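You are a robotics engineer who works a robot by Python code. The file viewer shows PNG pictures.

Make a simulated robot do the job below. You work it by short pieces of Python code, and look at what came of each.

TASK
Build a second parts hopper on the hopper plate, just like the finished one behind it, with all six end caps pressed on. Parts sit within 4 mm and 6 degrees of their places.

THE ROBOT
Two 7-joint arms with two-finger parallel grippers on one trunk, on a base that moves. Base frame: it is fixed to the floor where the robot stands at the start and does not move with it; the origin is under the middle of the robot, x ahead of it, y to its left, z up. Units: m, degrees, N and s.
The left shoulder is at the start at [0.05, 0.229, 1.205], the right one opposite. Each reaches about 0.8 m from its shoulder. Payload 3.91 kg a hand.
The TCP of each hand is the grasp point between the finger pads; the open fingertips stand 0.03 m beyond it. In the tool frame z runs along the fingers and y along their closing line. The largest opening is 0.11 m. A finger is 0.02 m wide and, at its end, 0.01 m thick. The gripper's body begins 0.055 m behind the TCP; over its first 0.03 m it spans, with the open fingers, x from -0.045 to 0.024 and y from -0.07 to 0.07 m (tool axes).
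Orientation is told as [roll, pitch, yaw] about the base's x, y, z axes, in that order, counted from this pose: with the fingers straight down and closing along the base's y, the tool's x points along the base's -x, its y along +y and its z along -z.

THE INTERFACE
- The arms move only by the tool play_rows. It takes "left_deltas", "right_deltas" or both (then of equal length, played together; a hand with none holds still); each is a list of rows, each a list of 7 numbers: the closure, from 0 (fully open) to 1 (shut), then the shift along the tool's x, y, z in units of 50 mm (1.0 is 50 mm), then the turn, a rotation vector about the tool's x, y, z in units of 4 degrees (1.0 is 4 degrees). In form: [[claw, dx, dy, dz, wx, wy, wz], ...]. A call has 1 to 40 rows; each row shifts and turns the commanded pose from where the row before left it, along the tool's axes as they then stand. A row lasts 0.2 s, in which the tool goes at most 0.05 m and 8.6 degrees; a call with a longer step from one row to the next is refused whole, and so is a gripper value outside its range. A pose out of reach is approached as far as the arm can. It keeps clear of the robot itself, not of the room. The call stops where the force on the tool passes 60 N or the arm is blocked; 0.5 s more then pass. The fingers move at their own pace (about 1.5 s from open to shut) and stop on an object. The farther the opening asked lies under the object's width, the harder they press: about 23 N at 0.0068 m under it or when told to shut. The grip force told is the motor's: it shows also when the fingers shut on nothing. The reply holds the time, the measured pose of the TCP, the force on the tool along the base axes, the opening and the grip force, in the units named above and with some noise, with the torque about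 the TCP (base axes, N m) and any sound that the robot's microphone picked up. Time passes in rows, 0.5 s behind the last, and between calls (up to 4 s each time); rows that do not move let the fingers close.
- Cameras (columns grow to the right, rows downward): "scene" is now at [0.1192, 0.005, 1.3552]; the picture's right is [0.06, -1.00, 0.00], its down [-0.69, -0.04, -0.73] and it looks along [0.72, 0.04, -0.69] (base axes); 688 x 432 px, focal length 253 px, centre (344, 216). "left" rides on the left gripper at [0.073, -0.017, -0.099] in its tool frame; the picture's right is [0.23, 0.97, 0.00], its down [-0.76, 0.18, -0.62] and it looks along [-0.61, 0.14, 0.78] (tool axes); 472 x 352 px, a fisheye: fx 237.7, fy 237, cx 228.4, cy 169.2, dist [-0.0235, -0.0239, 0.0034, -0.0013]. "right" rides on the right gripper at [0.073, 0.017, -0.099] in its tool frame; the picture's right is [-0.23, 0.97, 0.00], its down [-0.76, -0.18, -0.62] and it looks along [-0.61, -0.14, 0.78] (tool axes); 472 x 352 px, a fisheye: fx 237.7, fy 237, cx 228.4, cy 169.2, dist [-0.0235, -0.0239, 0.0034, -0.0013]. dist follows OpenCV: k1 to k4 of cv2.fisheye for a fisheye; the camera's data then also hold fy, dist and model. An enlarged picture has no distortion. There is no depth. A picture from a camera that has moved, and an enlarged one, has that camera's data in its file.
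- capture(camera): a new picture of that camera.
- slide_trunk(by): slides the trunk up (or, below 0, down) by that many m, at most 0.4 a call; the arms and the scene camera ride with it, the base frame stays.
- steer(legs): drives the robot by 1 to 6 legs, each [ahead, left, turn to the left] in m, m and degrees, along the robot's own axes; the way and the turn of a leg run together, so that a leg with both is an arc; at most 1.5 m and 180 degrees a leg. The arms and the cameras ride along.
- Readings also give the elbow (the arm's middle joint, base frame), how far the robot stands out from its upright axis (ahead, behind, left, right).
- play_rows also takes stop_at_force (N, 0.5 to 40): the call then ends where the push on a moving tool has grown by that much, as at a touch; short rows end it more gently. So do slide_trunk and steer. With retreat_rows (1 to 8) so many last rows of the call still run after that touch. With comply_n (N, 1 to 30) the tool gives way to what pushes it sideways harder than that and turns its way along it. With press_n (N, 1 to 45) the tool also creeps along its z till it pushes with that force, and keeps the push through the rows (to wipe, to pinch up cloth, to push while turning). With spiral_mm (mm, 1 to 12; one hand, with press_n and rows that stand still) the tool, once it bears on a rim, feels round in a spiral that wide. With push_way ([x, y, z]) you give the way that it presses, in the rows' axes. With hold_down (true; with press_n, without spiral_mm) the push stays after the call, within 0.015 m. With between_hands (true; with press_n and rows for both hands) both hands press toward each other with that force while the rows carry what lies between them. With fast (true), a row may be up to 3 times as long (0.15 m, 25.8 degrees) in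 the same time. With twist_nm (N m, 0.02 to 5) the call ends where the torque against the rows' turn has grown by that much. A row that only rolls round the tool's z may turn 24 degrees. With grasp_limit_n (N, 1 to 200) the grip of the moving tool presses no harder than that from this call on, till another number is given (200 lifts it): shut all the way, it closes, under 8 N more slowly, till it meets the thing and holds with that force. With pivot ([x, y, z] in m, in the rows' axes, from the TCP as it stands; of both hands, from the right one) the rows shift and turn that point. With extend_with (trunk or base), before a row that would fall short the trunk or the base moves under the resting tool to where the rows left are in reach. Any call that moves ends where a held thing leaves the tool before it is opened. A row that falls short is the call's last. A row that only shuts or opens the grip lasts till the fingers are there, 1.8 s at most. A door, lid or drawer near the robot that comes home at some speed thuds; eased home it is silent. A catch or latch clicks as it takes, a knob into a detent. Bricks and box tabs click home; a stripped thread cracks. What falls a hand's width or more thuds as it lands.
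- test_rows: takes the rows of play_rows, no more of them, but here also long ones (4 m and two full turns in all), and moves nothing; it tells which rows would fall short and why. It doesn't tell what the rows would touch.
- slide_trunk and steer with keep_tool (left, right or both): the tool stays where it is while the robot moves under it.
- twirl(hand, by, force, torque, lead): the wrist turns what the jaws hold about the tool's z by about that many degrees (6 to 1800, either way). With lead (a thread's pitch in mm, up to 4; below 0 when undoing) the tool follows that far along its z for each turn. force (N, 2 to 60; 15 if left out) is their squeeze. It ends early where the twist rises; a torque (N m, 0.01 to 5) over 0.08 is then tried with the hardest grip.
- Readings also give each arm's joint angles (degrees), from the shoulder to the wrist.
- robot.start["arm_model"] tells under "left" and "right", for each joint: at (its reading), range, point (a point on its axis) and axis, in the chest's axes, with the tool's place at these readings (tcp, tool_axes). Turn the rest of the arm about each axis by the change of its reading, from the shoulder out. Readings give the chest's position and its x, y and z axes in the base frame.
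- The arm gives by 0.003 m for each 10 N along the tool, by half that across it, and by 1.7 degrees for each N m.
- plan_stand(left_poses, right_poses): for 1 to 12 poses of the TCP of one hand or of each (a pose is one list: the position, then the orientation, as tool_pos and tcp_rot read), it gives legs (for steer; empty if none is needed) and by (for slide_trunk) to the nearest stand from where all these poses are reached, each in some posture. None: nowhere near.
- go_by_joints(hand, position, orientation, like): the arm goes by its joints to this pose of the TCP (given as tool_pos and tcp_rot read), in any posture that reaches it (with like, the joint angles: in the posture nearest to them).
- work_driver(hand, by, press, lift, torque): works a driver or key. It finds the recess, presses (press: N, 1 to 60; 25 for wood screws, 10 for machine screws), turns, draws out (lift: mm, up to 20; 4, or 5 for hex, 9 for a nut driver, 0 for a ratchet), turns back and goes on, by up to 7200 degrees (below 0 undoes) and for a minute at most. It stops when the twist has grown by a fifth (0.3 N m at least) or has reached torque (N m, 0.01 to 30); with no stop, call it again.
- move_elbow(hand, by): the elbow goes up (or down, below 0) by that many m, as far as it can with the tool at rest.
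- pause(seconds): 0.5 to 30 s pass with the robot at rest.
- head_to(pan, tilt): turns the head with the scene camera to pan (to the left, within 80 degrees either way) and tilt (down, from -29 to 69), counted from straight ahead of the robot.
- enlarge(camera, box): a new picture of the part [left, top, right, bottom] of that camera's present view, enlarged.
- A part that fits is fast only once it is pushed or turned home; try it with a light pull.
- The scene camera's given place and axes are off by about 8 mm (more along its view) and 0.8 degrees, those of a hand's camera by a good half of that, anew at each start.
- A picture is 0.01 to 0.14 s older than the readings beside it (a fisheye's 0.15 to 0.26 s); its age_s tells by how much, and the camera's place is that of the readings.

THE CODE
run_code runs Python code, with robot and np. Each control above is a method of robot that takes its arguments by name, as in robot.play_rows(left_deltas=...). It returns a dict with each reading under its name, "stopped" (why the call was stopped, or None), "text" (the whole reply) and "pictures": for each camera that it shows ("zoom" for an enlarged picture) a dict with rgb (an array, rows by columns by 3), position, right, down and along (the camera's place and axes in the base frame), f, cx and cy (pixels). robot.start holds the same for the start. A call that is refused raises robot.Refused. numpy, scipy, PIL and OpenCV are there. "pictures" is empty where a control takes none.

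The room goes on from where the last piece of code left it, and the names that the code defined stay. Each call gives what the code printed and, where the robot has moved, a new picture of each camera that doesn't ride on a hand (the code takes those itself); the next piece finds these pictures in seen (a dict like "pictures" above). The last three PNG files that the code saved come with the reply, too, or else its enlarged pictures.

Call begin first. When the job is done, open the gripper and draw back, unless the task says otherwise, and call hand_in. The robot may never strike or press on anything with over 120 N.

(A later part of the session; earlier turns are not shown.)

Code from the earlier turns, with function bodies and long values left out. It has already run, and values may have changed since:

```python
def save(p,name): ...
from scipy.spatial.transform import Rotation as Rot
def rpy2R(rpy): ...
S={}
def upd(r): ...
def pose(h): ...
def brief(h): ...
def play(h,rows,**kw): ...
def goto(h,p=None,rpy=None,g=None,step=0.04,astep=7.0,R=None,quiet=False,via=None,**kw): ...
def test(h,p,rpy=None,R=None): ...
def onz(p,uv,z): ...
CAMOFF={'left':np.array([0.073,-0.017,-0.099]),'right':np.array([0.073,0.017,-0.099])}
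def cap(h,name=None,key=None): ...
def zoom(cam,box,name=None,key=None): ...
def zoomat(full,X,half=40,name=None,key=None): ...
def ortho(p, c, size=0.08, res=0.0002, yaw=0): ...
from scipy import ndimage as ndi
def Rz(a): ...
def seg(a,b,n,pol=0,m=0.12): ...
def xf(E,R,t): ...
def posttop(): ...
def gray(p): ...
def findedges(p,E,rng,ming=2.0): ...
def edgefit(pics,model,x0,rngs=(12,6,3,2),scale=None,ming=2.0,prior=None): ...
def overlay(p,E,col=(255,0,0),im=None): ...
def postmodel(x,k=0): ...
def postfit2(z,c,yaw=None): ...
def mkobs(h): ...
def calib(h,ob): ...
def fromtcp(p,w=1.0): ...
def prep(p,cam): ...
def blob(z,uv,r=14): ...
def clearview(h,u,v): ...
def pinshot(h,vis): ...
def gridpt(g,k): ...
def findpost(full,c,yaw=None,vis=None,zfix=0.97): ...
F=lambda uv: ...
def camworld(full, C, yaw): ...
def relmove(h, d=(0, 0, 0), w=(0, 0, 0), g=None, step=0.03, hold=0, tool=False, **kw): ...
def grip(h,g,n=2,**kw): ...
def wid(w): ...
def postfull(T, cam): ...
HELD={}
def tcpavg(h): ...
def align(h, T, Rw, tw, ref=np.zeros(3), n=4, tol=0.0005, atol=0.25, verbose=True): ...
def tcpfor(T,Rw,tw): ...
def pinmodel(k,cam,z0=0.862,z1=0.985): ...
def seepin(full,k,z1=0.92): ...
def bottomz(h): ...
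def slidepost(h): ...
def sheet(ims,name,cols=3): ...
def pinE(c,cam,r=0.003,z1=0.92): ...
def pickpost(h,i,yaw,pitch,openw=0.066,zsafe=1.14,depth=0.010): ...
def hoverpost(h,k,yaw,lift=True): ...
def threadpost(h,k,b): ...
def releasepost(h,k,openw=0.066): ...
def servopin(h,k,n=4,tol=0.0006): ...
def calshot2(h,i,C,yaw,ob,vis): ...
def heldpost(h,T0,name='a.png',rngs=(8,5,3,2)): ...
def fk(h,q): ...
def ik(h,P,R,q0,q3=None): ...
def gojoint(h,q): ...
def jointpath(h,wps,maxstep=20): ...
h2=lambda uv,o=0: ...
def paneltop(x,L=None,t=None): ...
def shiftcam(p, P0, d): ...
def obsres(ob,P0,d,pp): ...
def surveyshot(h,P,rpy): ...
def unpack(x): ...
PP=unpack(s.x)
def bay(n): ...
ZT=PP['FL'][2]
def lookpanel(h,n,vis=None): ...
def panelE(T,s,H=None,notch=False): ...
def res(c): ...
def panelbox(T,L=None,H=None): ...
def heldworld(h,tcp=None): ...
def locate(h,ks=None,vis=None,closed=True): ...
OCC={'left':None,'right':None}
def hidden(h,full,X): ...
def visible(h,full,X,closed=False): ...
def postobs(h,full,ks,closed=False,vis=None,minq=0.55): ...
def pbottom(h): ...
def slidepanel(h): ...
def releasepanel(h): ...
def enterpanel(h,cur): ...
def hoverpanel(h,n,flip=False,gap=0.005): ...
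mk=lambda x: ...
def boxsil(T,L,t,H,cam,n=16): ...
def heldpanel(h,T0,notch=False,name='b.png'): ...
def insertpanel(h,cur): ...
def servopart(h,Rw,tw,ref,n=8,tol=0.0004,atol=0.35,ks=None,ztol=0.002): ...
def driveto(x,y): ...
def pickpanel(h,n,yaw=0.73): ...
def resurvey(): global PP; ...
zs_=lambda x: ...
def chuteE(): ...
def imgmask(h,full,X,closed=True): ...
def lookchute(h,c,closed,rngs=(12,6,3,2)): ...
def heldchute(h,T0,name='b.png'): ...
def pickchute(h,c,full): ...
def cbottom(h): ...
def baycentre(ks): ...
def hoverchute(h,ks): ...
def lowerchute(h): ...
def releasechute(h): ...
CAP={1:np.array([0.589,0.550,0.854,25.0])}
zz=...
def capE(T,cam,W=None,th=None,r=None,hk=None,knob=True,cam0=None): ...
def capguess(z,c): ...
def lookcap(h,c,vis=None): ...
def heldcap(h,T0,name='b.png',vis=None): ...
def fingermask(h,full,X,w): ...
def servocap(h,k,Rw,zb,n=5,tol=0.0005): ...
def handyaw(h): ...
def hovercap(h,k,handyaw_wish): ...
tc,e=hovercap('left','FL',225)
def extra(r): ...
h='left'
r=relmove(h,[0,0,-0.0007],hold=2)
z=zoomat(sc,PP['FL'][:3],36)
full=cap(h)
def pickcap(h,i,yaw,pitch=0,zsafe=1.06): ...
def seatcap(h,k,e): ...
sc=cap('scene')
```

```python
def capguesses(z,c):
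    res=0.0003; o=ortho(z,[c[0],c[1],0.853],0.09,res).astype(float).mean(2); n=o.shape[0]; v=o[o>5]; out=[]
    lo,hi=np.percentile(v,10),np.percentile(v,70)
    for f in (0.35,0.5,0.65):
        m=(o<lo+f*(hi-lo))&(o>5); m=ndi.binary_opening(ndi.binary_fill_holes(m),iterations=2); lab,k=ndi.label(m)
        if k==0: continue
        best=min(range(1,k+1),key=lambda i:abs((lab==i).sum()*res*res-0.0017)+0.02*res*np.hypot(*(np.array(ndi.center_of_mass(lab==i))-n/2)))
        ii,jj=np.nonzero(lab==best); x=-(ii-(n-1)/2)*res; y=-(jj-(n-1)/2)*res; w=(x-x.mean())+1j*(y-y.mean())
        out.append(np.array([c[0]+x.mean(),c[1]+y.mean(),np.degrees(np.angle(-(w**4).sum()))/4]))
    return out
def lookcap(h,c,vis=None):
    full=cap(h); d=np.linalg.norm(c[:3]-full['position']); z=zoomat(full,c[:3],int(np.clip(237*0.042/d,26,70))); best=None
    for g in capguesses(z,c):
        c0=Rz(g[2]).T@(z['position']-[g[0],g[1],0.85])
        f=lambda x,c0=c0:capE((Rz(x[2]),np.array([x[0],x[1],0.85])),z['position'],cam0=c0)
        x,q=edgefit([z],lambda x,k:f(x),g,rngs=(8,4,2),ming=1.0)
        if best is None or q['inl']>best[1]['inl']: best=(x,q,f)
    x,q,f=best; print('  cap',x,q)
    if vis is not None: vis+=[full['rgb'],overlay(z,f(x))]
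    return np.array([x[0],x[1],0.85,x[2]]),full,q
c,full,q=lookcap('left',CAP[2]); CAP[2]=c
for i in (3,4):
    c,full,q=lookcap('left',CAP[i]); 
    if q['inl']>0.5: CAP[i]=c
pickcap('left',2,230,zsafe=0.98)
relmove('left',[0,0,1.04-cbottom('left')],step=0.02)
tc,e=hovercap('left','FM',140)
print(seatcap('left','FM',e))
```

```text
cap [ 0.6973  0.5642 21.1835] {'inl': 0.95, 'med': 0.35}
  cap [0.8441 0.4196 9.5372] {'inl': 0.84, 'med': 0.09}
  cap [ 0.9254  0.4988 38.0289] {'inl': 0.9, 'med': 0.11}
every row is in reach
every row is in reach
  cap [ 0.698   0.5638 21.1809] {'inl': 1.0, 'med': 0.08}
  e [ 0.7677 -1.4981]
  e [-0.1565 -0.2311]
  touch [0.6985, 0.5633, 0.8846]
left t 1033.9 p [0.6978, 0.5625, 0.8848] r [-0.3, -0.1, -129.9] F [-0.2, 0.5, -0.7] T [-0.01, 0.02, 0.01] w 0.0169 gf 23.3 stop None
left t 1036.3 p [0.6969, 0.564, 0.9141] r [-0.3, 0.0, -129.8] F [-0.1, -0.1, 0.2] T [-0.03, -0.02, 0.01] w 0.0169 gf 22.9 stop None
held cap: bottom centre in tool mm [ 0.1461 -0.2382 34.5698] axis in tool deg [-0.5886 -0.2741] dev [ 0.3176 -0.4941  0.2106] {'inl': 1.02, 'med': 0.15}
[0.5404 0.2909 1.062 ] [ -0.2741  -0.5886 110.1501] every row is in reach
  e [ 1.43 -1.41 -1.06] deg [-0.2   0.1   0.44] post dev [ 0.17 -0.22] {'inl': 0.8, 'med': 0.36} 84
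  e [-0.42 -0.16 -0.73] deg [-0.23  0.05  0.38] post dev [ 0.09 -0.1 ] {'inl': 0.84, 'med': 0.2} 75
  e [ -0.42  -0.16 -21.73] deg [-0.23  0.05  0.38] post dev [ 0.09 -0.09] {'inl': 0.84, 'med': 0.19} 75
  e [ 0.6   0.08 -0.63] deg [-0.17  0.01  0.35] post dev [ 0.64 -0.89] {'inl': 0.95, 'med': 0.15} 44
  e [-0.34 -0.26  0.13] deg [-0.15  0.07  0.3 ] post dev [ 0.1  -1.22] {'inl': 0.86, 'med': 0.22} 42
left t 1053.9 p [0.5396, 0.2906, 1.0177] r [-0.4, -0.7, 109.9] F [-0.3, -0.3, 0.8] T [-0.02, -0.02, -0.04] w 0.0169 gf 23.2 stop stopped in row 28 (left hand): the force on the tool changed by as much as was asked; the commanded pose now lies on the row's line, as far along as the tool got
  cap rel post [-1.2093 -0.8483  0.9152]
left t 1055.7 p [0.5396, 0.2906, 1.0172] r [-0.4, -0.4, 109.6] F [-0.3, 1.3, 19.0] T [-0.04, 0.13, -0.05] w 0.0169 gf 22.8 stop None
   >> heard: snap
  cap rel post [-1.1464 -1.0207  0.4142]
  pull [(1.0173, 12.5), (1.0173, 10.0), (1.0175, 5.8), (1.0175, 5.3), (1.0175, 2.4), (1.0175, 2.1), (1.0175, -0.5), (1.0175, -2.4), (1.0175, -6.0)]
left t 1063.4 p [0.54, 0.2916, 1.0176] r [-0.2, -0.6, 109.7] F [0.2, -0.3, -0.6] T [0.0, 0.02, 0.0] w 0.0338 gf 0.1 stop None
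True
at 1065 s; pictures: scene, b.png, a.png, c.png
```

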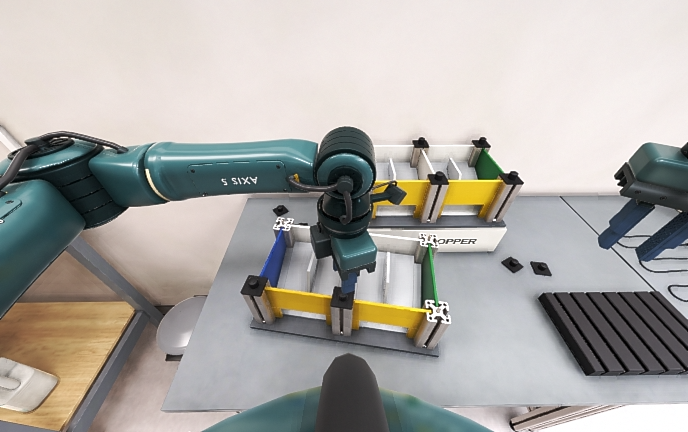

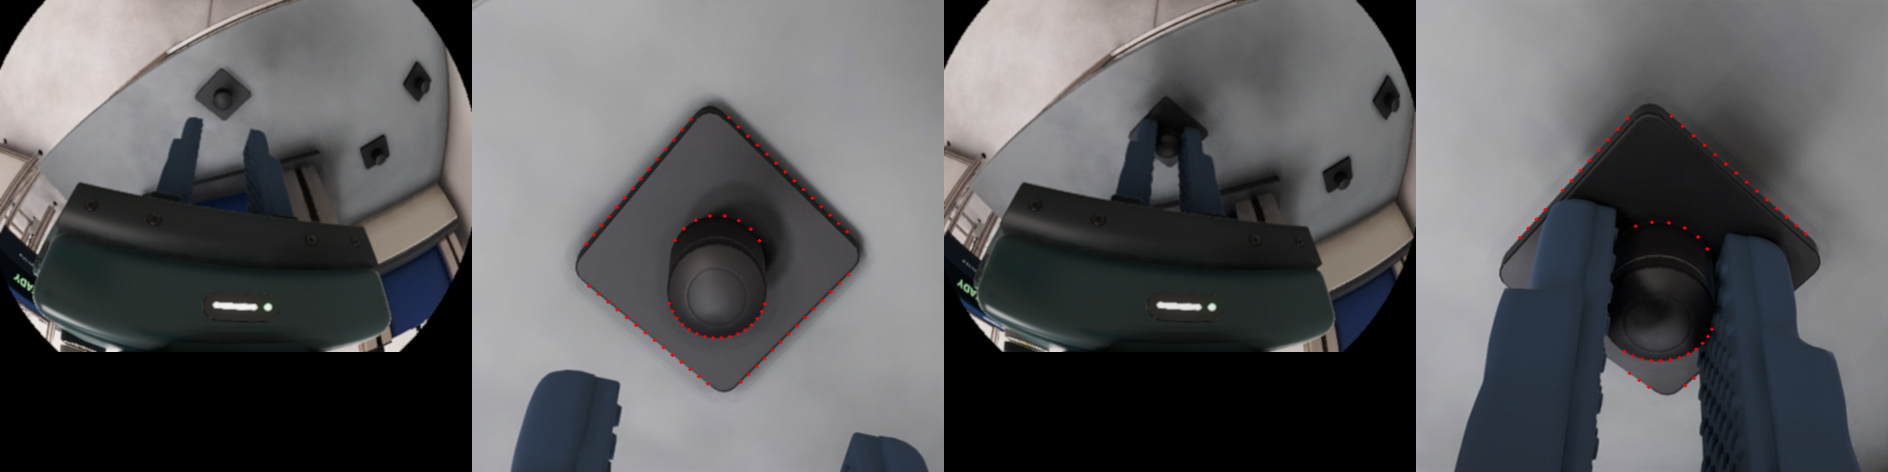

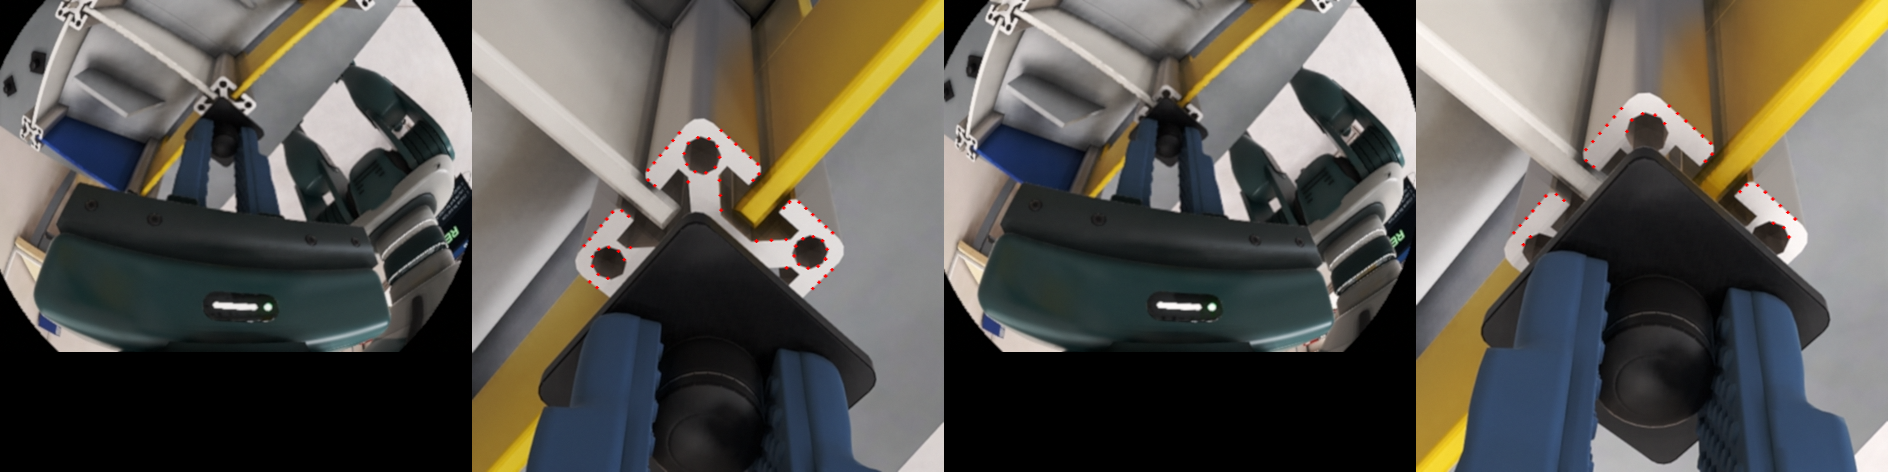

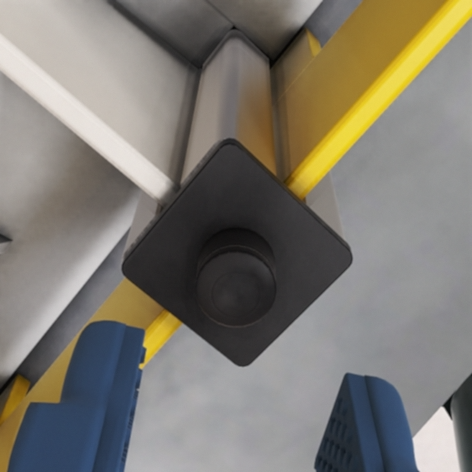

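```python
goto('left',[0.58,0.50,1.16],[0,0,110],quiet=True)
goto('right',[0.52,-0.02,1.20],[0,0,-30],quiet=True)
r=upd(robot.steer(legs=[[0.055,0.01,0],[0,0,-25]])); print(r['stopped'],S['chest position'],S['robot x, y, heading'],S['stands out']); brief('left')
goto('left',[0.80,0.48,1.14],[0,0,128],quiet=True)
pickcap('left',4,128,zsafe=1.06)
relmove('left',[-0.02,0,1.04-cbottom('left')],step=0.02)
tc,e=hovercap('left','BL',82)
print(seatcap('left','BL',e))
```

```text
stopped in leg 2: the robot was blocked (the scanner: something stands in the base's way); the commanded pose is now the measured one [0.2336, 0.2988, 1.2753] [0.2342, 0.3003, -18.3] [0.463, 0.295, 0.53, 0.587]
left t 1073.5 p [0.6773, 0.3755, 1.1607] r [-0.1, -0.4, 91.8] F [0.0, -0.7, 0.9] T [-0.01, 0.0, -0.01] w 0.0338 gf 0.1 stop stopped in leg 2: the robot was blocked (the scanner: something stands in the base's way); the commanded pose is now the measured one
every row is in reach
left t 1076.6 p [0.9184, 0.4995, 1.0656] r [0.2, 0.0, 127.9] F [-1.1, 0.5, 0.9] T [-0.08, -0.16, 0.04] w 0.0296 gf 0.0 stop stopped in row 4 (left hand): the force on the tool passed its limit at 92 N (the readings are from after the stop); the commanded pose is now the measured one
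every row is in reach
left t 1078.1 p [0.9183, 0.4996, 1.0529] r [0.0, 0.0, 127.7] F [-0.1, -0.7, -0.3] T [0.04, 0.02, -0.03] w 0.0296 gf 0.2 stop stopped in row 2 (left hand): the force on the tool changed by as much as was asked; the commanded pose now lies on the row's line, as far along as the tool got
Traceback (most recent call last):
  File "code100", line 6, in <module>
    pickcap('left',4,128,zsafe=1.06)
    ~~~~~~~^^^^^^^^^^^^^^^^^^^^^^^^^
  File "code98", line 7, in pickcap
    r=goto(h,G+[0,0,0.075],R=R,quiet=True,step=0.012,stop_at_force=5); assert not r['stopped']; relmove(h,hold=2)
                                                                              ^^^^^^^^^^^^^^^^
AssertionError
at 1078 s; hardest force stop 92 N; pictures: scene
```

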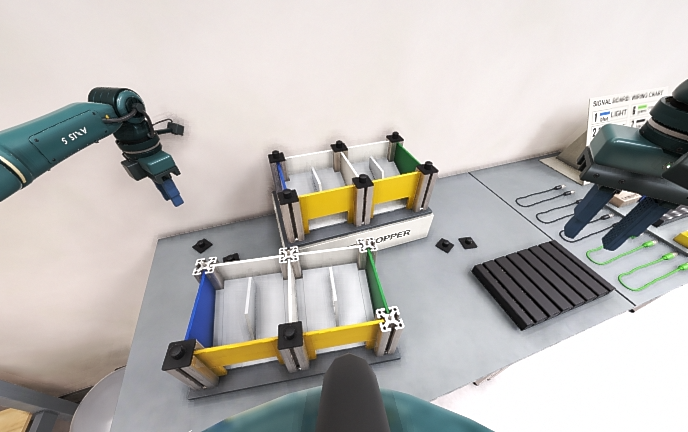

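```python
r=relmove('left',[-0.06,0,0.0],step=0.01,stop_at_force=8); brief('left')
r=goto('left',[0.80,0.49,1.10],[0,0,128],step=0.02,stop_at_force=8)
print(test('left',[0.80,0.49,1.10],[0,0,10]))
r=goto('left',[0.80,0.49,1.10],[0,0,10]); relmove('left',hold=3); print(S['left_joint angles'])
full=cap('left'); z=zoom('left',[130,20,330,190]); sheet([full['rgb'],z['rgb'],ortho(z,[0.92,0.48,0.85],0.3,0.0005)],'a.png')
for i in (3,4): print(CAP[i]); lookcap('left',CAP[i])
```

```text
left t 1080.9 p [0.8592, 0.4986, 1.053] r [0.1, -0.1, 127.8] F [0.3, -0.1, 0.2] T [0.01, 0.01, -0.02] w 0.0296 gf 0.1 stop None
left t 1084.3 p [0.8008, 0.4899, 1.099] r [0.1, -0.1, 128.2] F [-0.1, 0.2, 0.0] T [0.03, 0.0, -0.02] w 0.0296 gf 0.1 stop None
every row is in reach
left t 1088.1 p [0.7992, 0.49, 1.102] r [0.0, 0.0, 9.7] F [0.1, 1.0, -0.6] T [0.0, 0.03, 0.02] w 0.0296 gf 0.0 stop None
[80.2, 62.1, -74.8, 93.5, -94.1, 96.8, -121.1]
[0.8441 0.4196 0.85   9.5372]
  cap [0.8442 0.4195 9.5966] {'inl': 0.94, 'med': 0.17}
[ 0.9254  0.4988  0.85   38.0289]
  cap [ 0.9337  0.4997 49.7988] {'inl': 0.2, 'med': 0.34}
at 1089 s; pictures: scene, a.png
```

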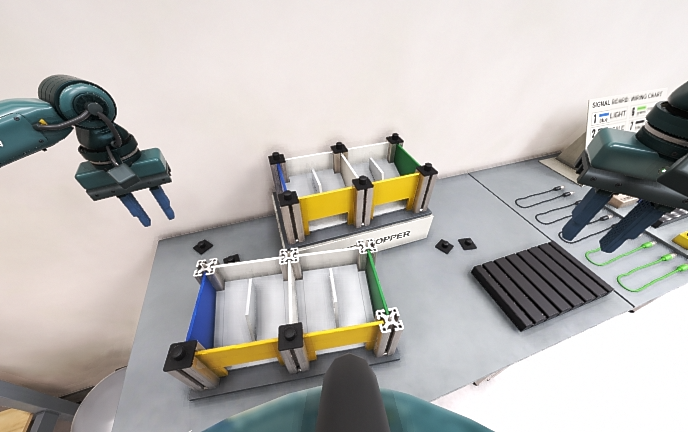

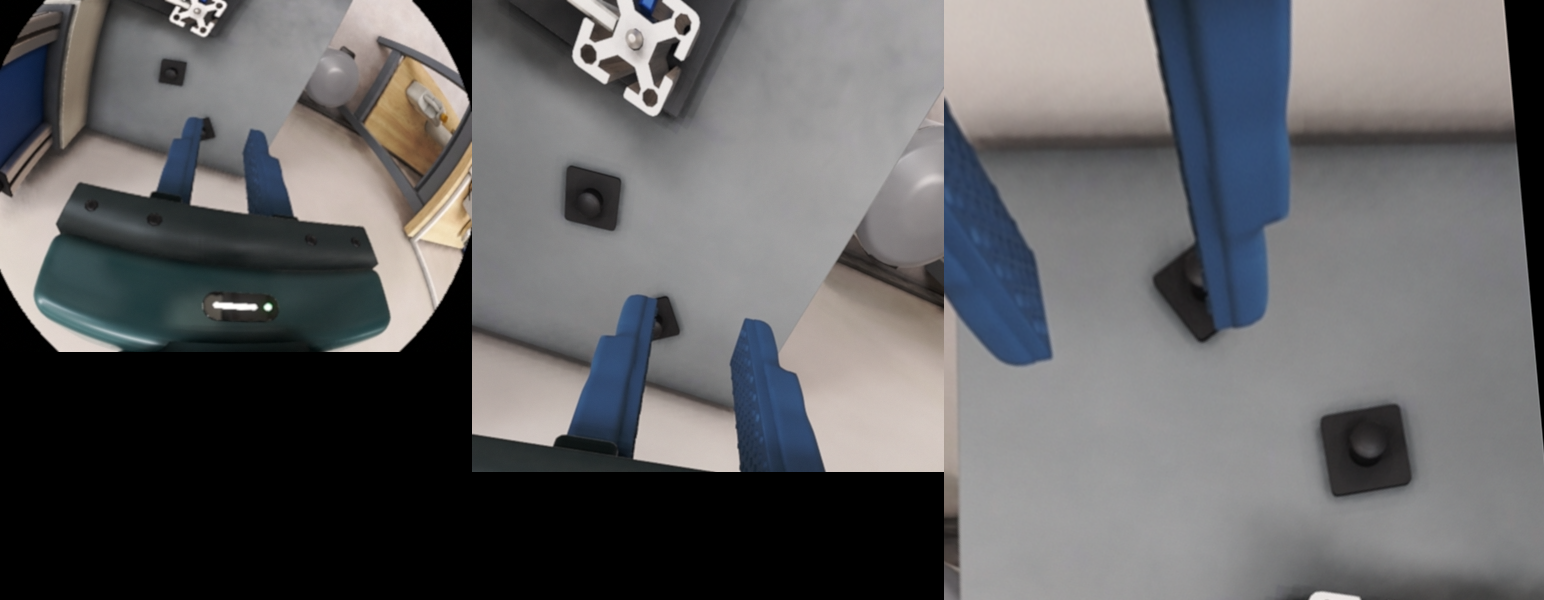

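```python
def handxmax(h,P,R):
    pts=[[x,y,z] for x in(-.05,.024) for y in(-.072,.072) for z in(-.055,-.12)]+[[0,0,.03]]
    xm=max((P+R@np.array(p))[0] for p in pts)
    return max(xm,(P+R@CAMOFF[h])[0]+0.04,(P-0.19*R[:,2])[0]+0.06)
def pickcap(h,i,yaw,pitch=0,zsafe=1.06):
    c=CAP[i].copy(); c[2]=0.85; R=rpy2R([0,pitch,yaw]); up=0.010*np.sin(np.radians(abs(pitch)))
    G=c[:3]+[0,0,0.0055+up]-0.03*R[:,2]
    print('hand reaches x',handxmax(h,G,R)); assert handxmax(h,G,R)<0.975
    P0=np.r_[G[:2],zsafe]; t=test(h,P0,R=R); print(t[:200]); assert t.startswith('every')
    goto(h,None,R=R,g=wid(0.03),quiet=True)
    r=goto(h,P0,R=R,quiet=True,step=0.012,stop_at_force=6); assert not r['stopped']
    t=test(h,G,R=R); print(t[:200]); assert t.startswith('every')
    r=goto(h,G+[0,0,0.075],R=R,quiet=True,step=0.012,stop_at_force=5); assert not r['stopped']; relmove(h,hold=2)
    vis=[]; c,full,q=lookcap(h,c,vis); sheet(vis,'b.png'); assert q['inl']>0.5 and np.linalg.norm(c[:2]-CAP[i][:2])<0.015; CAP[i]=c
    G=c[:3]+[0,0,0.0055+up]-0.03*R[:,2]; P,Rt=full['tcp']; w=np.degrees(Rot.from_matrix(R@Rt.T).as_rotvec())
    r=relmove(h,G+[0,0,0.022]-P,w if np.linalg.norm(w)>0.4 else (0,0,0),step=0.008,stop_at_force=4); assert not r['stopped']
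    for it in range(2):
        relmove(h,hold=2); P,Rt=cap(h)['tcp']; tip=P+0.03*Rt[:,2]
        e=c[:2]-(P+0.025*Rt[:,2])[:2]; print('  e',e*1000)
        if np.linalg.norm(e)<0.001 or it==1: break
        relmove(h,[0.7*e[0],0.7*e[1],0])
    r=relmove(h,[0,0,0.859+up-tip[2]],step=0.003,stop_at_force=3); assert not r['stopped']
    r=relmove(h,[0,0,-0.009],step=0.0006,stop_at_force=2.5); print('  touch',S[h+'_tool_pos']); assert r['stopped']
    relmove(h,[0,0,0.0008],hold=1)
    grip(h,1.0,1); upd(robot.pause(seconds=0.5))
    P,Rt=cap(h)['tcp']; T0=(Rt.T@Rz(c[3]),Rt.T@(c[:3]-P))
    relmove(h,[0,0,0.03],step=0.006,hold=3); brief(h)
    HELD[h]=heldcap(h,T0,vis=vis)
pickcap('left',4,0,pitch=-15,zsafe=1.06)
r=relmove('left',[-0.03,0,1.04-cbottom('left')],step=0.02); assert not r['stopped']
goto('left',[0.76,0.46,pose('left')[0][2]],step=0.025)
tc,e=hovercap('left','BL',45)
```

```text
hand reaches x 0.9517146053527062
every row is in reach
every row is in reach
  cap [ 0.9253  0.4985 38.2714] {'inl': 0.95, 'med': 0.31}
  e [0.5071 1.8166]
  e [-0.0065 -0.0678]
  touch [0.9197, 0.4986, 0.8854]
left t 1110.6 p [0.9178, 0.4994, 0.8857] r [-0.2, -15.0, 0.1] F [-0.7, 0.6, -0.7] T [-0.02, -0.02, 0.01] w 0.017 gf 23.0 stop None
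left t 1113.0 p [0.9169, 0.5002, 0.9164] r [-0.1, -15.0, 0.1] F [-0.6, -0.2, 0.1] T [-0.01, 0.04, -0.01] w 0.017 gf 22.8 stop None
held cap: bottom centre in tool mm [ 3.6424 -0.1166 37.076 ] axis in tool deg [-14.3833  -0.6493] dev [ 0.0877 -0.7335 -0.1068] {'inl': 0.88, 'med': 0.15}
left t 1116.9 p [0.7609, 0.4608, 1.076] r [-0.1, -15.0, 0.2] F [1.0, 1.0, -1.4] T [0.02, -0.03, 0.03] w 0.017 gf 22.8 stop None
[0.7292 0.4314 1.0642] [ -0.6708 -14.5388  43.7708] every row is in reach
  e [ 0.09  0.49 -0.13] deg [-0.02  0.26  0.31] post dev [-0.24  0.74] {'inl': 0.85, 'med': 0.22} 105
  e [  0.09   0.48 -21.13] deg [-0.02  0.26  0.31] post dev [-0.25  0.73] {'inl': 0.83, 'med': 0.19} 105
  e [-0.12  0.54  0.5 ] deg [0.   0.17 0.29] post dev [-0.02  0.12] {'inl': 0.77, 'med': 0.23} 74
  e [-0.84  0.39  0.18] deg [0.   0.19 0.3 ] post dev [-0.75 -0.24] {'inl': 0.91, 'med': 0.25} 74
  e [-0.53 -1.39  1.24] deg [-0.01  0.21  0.34] post dev [-1.03 -0.08] {'inl': 0.72, 'med': 0.2} 74
  e [ 0.34  0.13 -2.17] deg [-0.02  0.25  0.32] post dev [-0.1   0.77] {'inl': 0.9, 'med': 0.34} 79
  e [0.2 0.2 0.1] deg [-0.05  0.24  0.33] post dev [-0.46 -0.21] {'inl': 0.86, 'med': 0.23} 74
at 1124 s; pictures: scene, b.png, a.png
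```

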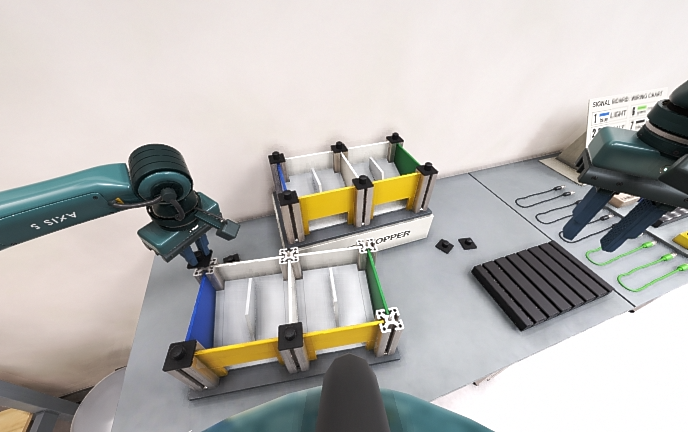

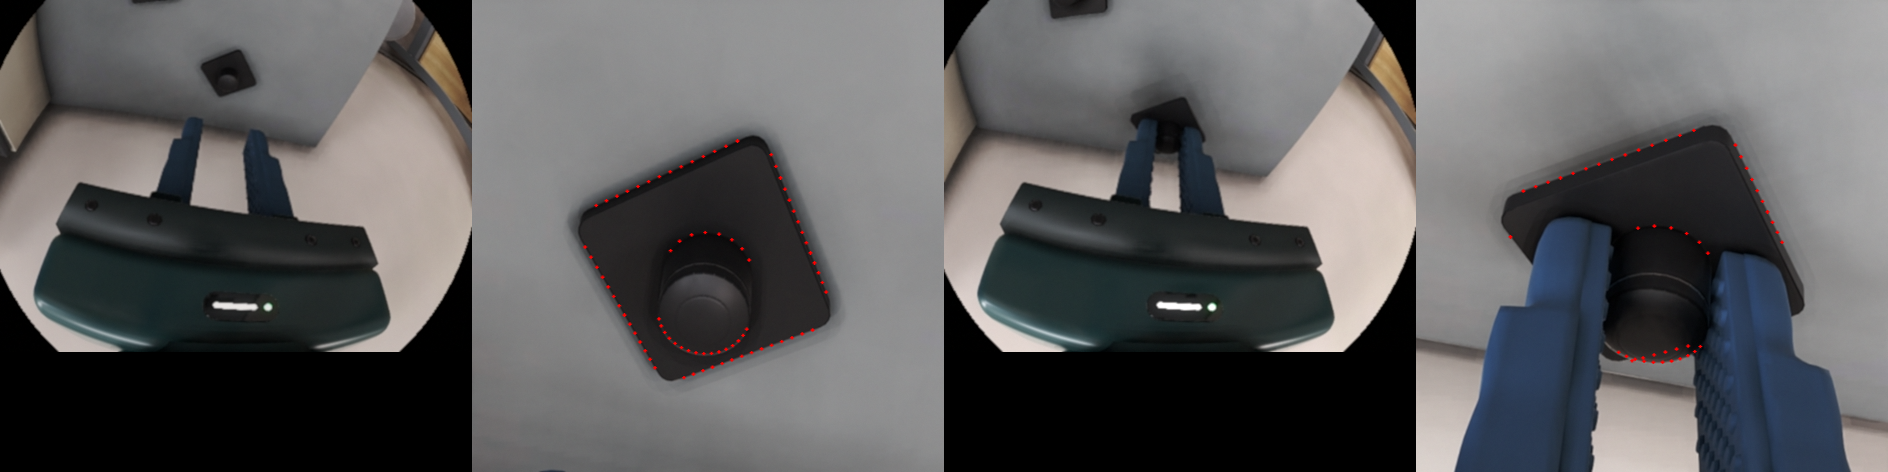

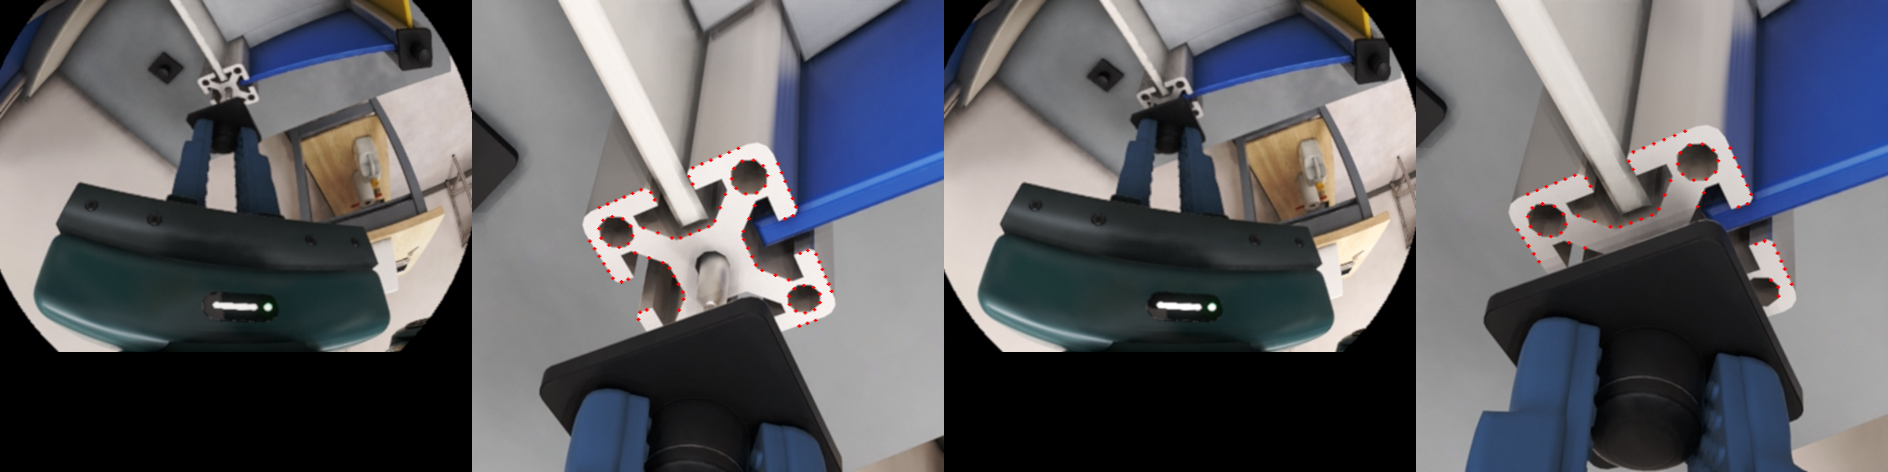

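```python
def seatcap(h,k,e):
    r=relmove(h,[0.5*e[0],0.5*e[1],-0.008],step=0.002,stop_at_force=3); assert not r['stopped']
    r=relmove(h,[0,0,-0.022],step=0.0007,stop_at_force=3); brief(h); d=heldworld(h)[1]-PP[k][:3]; print('  cap rel post',d*1000)
    if d[2]>0.003 or not r['stopped']: return False
    way=[float(v) for v in pose(h)[1].T@[0,0,-1]]
    r=play(h,[[1,0,0,0,0,0,0]]*8,press_n=20,push_way=way); brief(h); extra(r); snap='snap' in r['text']; print('  cap rel post',(heldworld(h)[1]-PP[k][:3])*1000)
    z0=S[h+'_tool_pos'][2]; log=[]
    for i in range(14):
        fz=S[h+'_contact_force'][2]
        if fz<-2.5: break
        r=relmove(h,[0,0,0.002 if fz>9 else 0.0007],hold=2); log.append((S[h+'_tool_pos'][2],S[h+'_contact_force'][2])); extra(r)
        if S[h+'_tool_pos'][2]>z0+0.003: break
    print('  pull',log)
    held=S[h+'_tool_pos'][2]<z0+0.002 and S[h+'_contact_force'][2]<-2
    relmove(h,[0,0,-0.0008],hold=1)
    if not(snap and held): return False
    grip(h,wid(0.034),1); OCC[h]=None
    relmove(h,[0,0,0.06],step=0.015,hold=2)
    full=cap(h); save(zoomat(full,PP[k][:3],55),'c.png')
    return True
print(seatcap('left','BL',e))
```

```text
left t 1131.0 p [0.7284, 0.431, 1.0191] r [-0.8, -14.7, 43.4] F [0.7, 0.5, 1.0] T [0.03, 0.03, -0.01] w 0.017 gf 23.1 stop stopped in row 25 (left hand): the force on the tool changed by as much as was asked; the commanded pose now lies on the row's line, as far along as the tool got
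  cap rel post [-0.7474  0.6976  0.1001]
left t 1132.9 p [0.7282, 0.4314, 1.0183] r [-1.1, -15.1, 43.7] F [-0.5, 2.8, 21.0] T [0.21, 0.01, 0.04] w 0.017 gf 23.3 stop None
   >> heard: snap
   >> stops so far: 2, the hardest at 92 N
  cap rel post [-0.6474  1.1585 -0.6542]
   >> stops so far: 2, the hardest at 92 N
   >> stops so far: 2, the hardest at 92 N
   >> stops so far: 2, the hardest at 92 N
   >> stops so far: 2, the hardest at 92 N
   >> stops so far: 2, the hardest at 92 N
   >> stops so far: 2, the hardest at 92 N
   >> stops so far: 2, the hardest at 92 N
   >> stops so far: 2, the hardest at 92 N
   >> stops so far: 2, the hardest at 92 N
   >> stops so far: 2, the hardest at 92 N
   >> stops so far: 2, the hardest at 92 N
  pull [(1.0184, 17.1), (1.0184, 11.8), (1.0185, 7.8), (1.0186, 5.6), (1.0186, 7.2), (1.0187, 4.5), (1.0187, 2.4), (1.0187, 2.1), (1.0187, 0.3), (1.0187, -1.4), (1.0188, -4.2)]
left t 1142.2 p [0.7286, 0.4316, 1.0188] r [-0.7, -14.6, 43.5] F [0.0, -0.4, 0.8] T [0.03, -0.04, 0.0] w 0.034 gf 0.2 stop None
True
at 1144 s; pictures: scene, c.png
```

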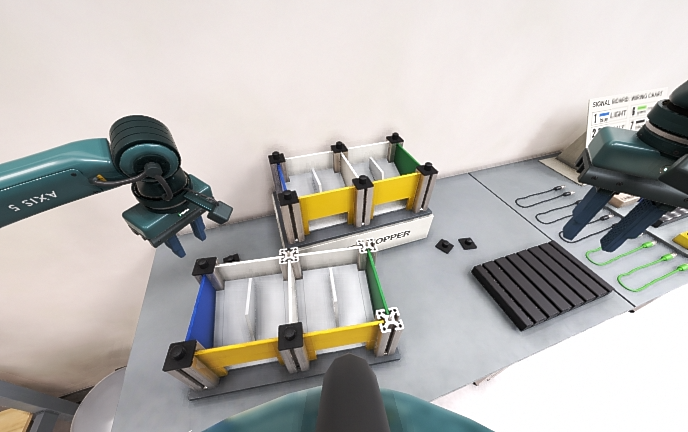

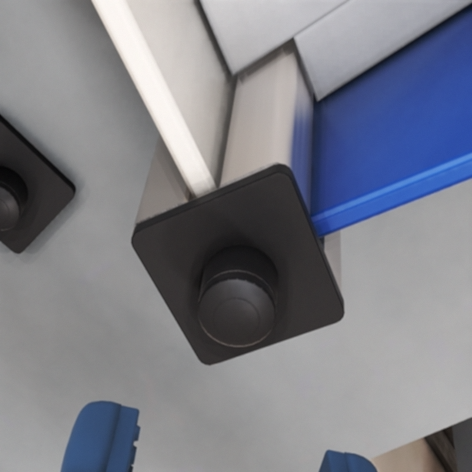

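```python
def extra(r):
    std=('t:','left_','right_','trunk travel','robot x','stands out','chest ','head pan','left joints allow','right joints allow','stops so far')
    for l in r['text'].split('\n'):
        if not l.startswith(std): print('   >>',l)
goto('left',[0.78,0.46,1.10],[0,-10,99.6],quiet=True)
pickcap('left',3,99.6,pitch=-10,zsafe=1.08)
r=relmove('left',[0.005,0,1.05-cbottom('left')],step=0.012,stop_at_force=6); assert not r['stopped']
zz=pose('left')[0][2]
goto('left',[0.68,0.40,zz],step=0.025,quiet=True)
goto('left',[0.66,0.30,zz],[0,-10,-8.4],step=0.025,astep=6)
tc,e=hovercap('left','BM',-8)
```

```text
hand reaches x 0.9233352555738794
every row is in reach
every row is in reach
  cap [0.8449 0.4162 9.494 ] {'inl': 0.47, 'med': 0.29}
Traceback (most recent call last):
  File "code104", line 7, in <module>
    pickcap('left',3,99.6,pitch=-10,zsafe=1.08)
    ~~~~~~~^^^^^^^^^^^^^^^^^^^^^^^^^^^^^^^^^^^^
  File "code102", line 15, in pickcap
    vis=[]; c,full,q=lookcap(h,c,vis); sheet(vis,'b.png'); assert q['inl']>0.5 and np.linalg.norm(c[:2]-CAP[i][:2])<0.015; CAP[i]=c
                                                                  ^^^^^^^^^^^^^^^^^^^^^^^^^^^^^^^^^^^^^^^^^^^^^^^^^^^^^^^
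AssertionError
at 1156 s; pictures: scene, b.png
```

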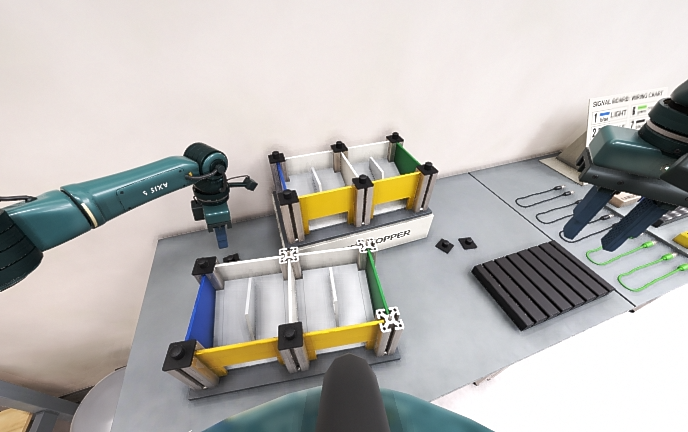

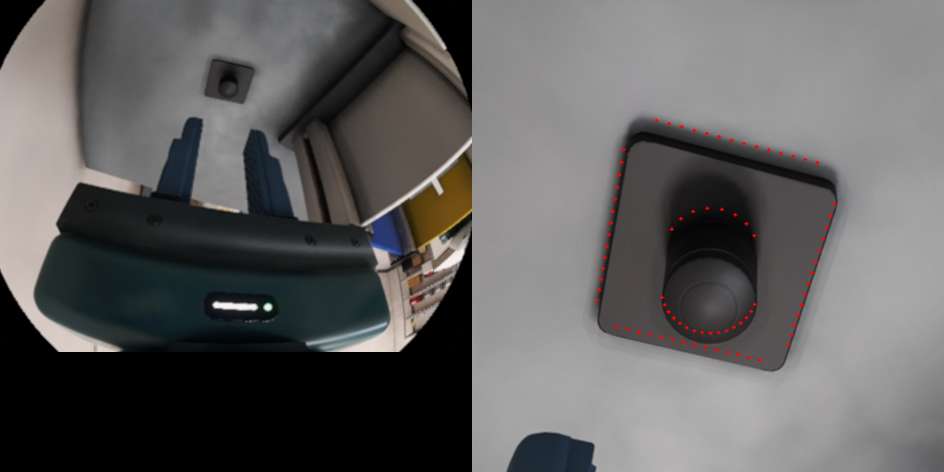

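```python
def lookcap(h,c,vis=None):
    full=cap(h); d=np.linalg.norm(c[:3]-full['position']); z=zoomat(full,c[:3],int(np.clip(237*0.042/d,26,70))); best=None
    gs=capguesses(z,c); v=(c[:2]-z['position'][:2]); v/=np.linalg.norm(v)
    gs+=[g+np.r_[0.003*v,0] for g in gs]+[np.array([c[0],c[1],c[3]])]
    for g in gs:
        c0=Rz(g[2]).T@(z['position']-[g[0],g[1],0.85])
        f=lambda x,c0=c0:capE((Rz(x[2]),np.array([x[0],x[1],0.85])),z['position'],cam0=c0)
        x,q=edgefit([z],lambda x,k:f(x),g,rngs=(10,5,2),ming=1.0)
        if best is None or q['inl']>best[1]['inl']: best=(x,q,f)
    x,q,f=best; print('  cap',x,q)
    if vis is not None: vis+=[full['rgb'],overlay(z,f(x))]
    return np.array([x[0],x[1],0.85,x[2]]),full,q
pickcap('left',3,99.6,pitch=-10,zsafe=0.965)
r=relmove('left',[0.005,0,1.05-cbottom('left')],step=0.012,stop_at_force=6); assert not r['stopped']
zz=pose('left')[0][2]
goto('left',[0.68,0.40,zz],step=0.025,quiet=True)
goto('left',[0.66,0.30,zz],[0,-10,-8.4],step=0.025,astep=6)
tc,e=hovercap('left','BM',-8)
```

```text
hand reaches x 0.9233352555738794
every row is in reach
every row is in reach
  cap [0.8432 0.4197 9.5548] {'inl': 0.74, 'med': 0.06}
  e [-0.9116  1.8081]
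  e [0.0584 0.8972]
  touch [0.8432, 0.4151, 0.8852]
left t 1168.0 p [0.8427, 0.4144, 0.8862] r [-0.1, -10.4, 99.8] F [0.4, 0.4, 0.8] T [-0.01, 0.0, 0.02] w 0.0173 gf 23.3 stop None
left t 1170.4 p [0.8436, 0.4159, 0.916] r [0.0, -10.4, 99.8] F [0.0, 0.3, -0.8] T [-0.01, -0.02, 0.02] w 0.0173 gf 23.0 stop None
held cap: bottom centre in tool mm [ 2.8889 -0.2257 36.1738] axis in tool deg [-10.2877  -0.1712] dev [0.0517 0.0955 0.1206] {'inl': 0.8, 'med': 0.13}
left t 1183.9 p [0.6601, 0.2981, 1.0877] r [-0.3, -9.9, -8.5] F [0.8, 0.4, 0.4] T [0.01, -0.01, 0.02] w 0.0173 gf 22.8 stop None
[0.7055 0.2674 1.0635] [ -0.174  -10.3438  -8.3051] every row is in reach
  e [-1.43 -2.25  1.24] deg [-0.35  0.13 -0.  ] post dev [-1.01 -0.2 ] {'inl': 0.74, 'med': 0.39} 82
  e [ 1.2   0.19 -1.06] deg [-0.31  0.14  0.02] post dev [ 0.39 -1.33] {'inl': 0.86, 'med': 0.26} 84
  e [  1.2    0.2  -22.06] deg [-0.31  0.14  0.02] post dev [ 0.39 -1.33] {'inl': 0.83, 'med': 0.29} 84
  e [0.08 0.58 0.1 ] deg [-0.34  0.16 -0.01] post dev [0.26 0.38] {'inl': 0.88, 'med': 0.39} 58
  e [ 0.07  0.39 -0.2 ] deg [-0.34  0.16 -0.02] post dev [0.35 0.25] {'inl': 0.81, 'med': 0.38} 59
at 1188 s; pictures: scene, b.png, a.png
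```

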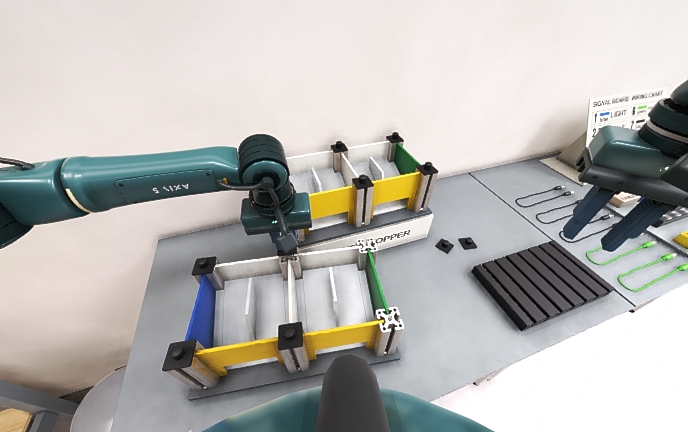

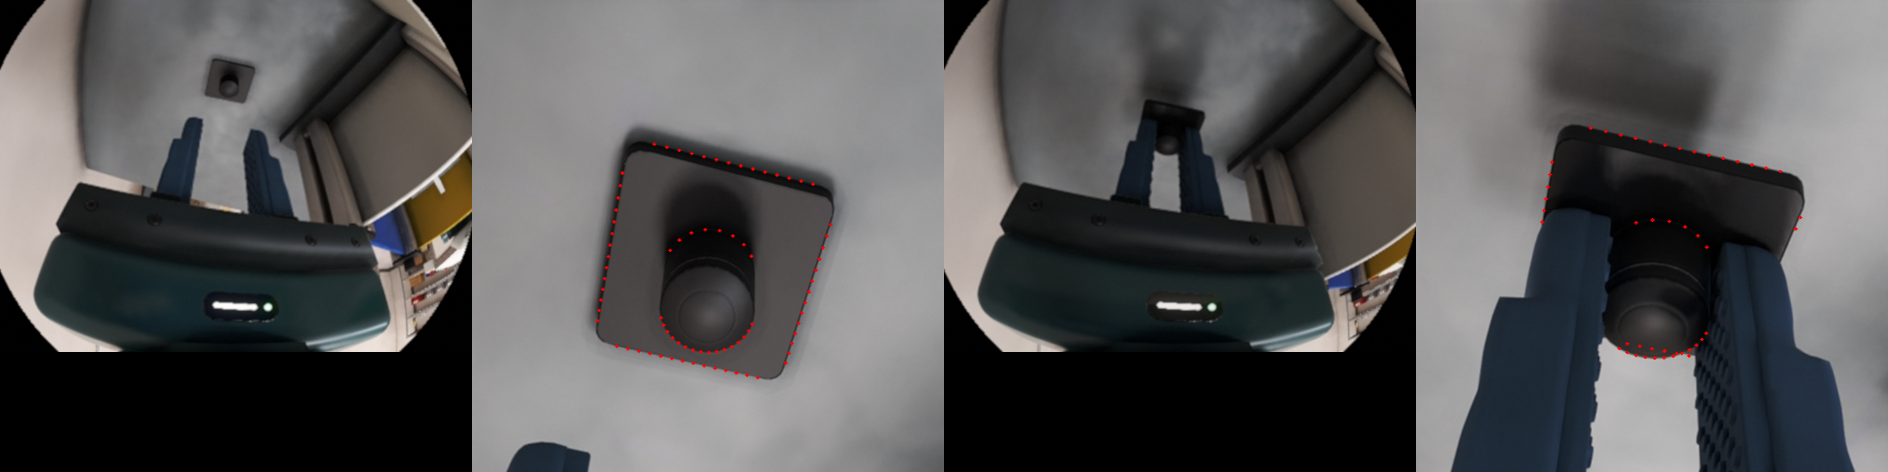

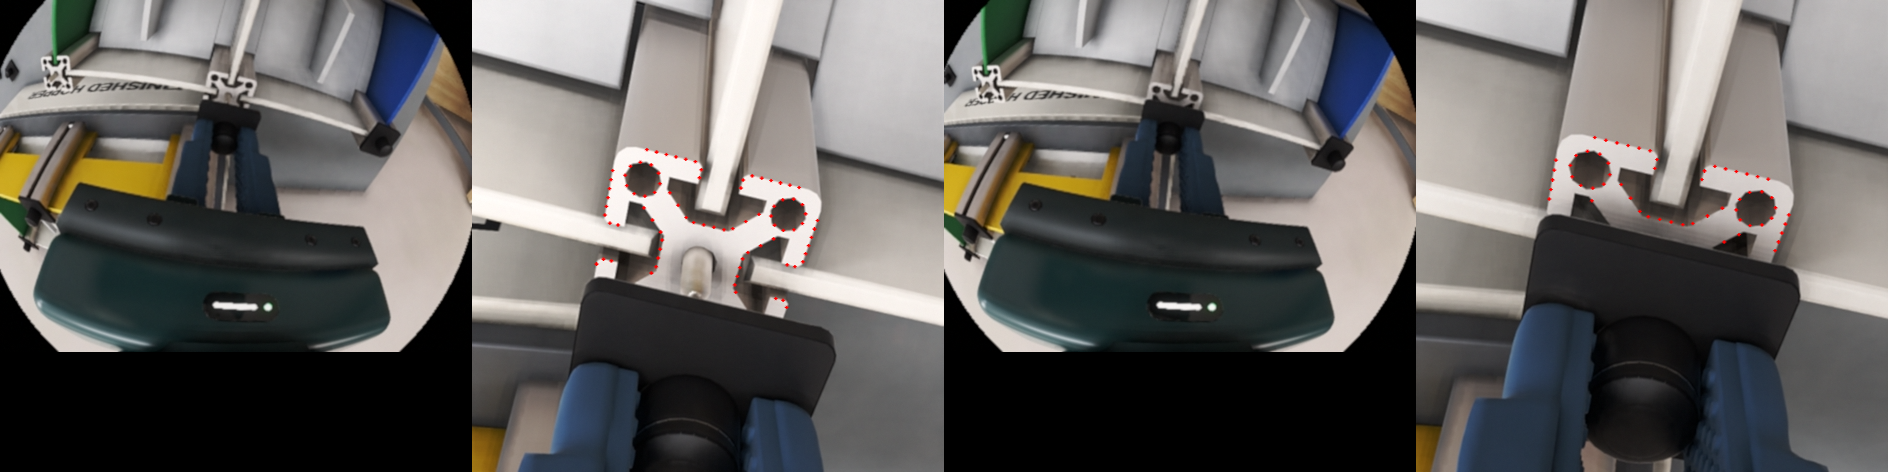

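```python
ok=seatcap('left','BM',e); print(ok); assert ok
relmove('left',[-0.05,0.03,0.06]); goto('left',[0.56,0.44,1.22],[0,0,40],g=0,quiet=True)
r=upd(robot.steer(legs=[[0,0,18.3],[-0.06,0,0]])); print(r['stopped'],S['chest position'],S['robot x, y, heading']); assert not r['stopped']
driveto(0.17,0.10); brief('left'); brief('right')
```

```text
left t 1193.9 p [0.705, 0.2668, 1.0231] r [0.2, -10.4, -8.4] F [-0.3, 1.0, 0.0] T [0.01, 0.02, -0.02] w 0.0173 gf 23.0 stop stopped in row 19 (left hand): the force on the tool changed by as much as was asked; the commanded pose now lies on the row's line, as far along as the tool got
  cap rel post [-0.6059 -0.7119  4.7801]
False
Traceback (most recent call last):
  File "code106", line 2, in <module>
    ok=seatcap('left','BM',e); print(ok); assert ok
                                                 ^^
AssertionError
at 1194 s; pictures: scene
```

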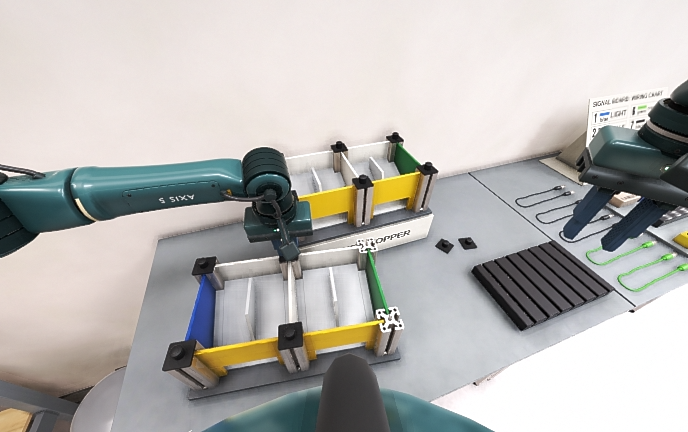

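```python
h='left'; full=cap(h); z1=zoomat(full,PP['BM'][:3],50)
r=relmove(h,[0,0,-0.009],step=0.0005,stop_at_force=5); brief(h); extra(r); print((heldworld(h)[1]-PP['BM'][:3])*1000)
full=cap(h); z2=zoomat(full,PP['BM'][:3],50); sheet([z1['rgb'],z2['rgb'],full['rgb']],'a.png')
```

```text
left t 1197.4 p [0.7056, 0.2674, 1.018] r [0.2, -10.5, -8.4] F [-0.7, -0.5, 0.5] T [0.01, 0.0, 0.02] w 0.0173 gf 23.1 stop stopped in row 15 (left hand): the force on the tool changed by as much as was asked; the commanded pose now lies on the row's line, as far along as the tool got
   >> stopped in row 15 (left hand): the force on the tool changed by as much as was asked; the commanded pose now lies on the row's line, as far along as the tool got
[ 0.0565 -0.1211 -0.3134]
at 1197 s; pictures: scene, a.png
```

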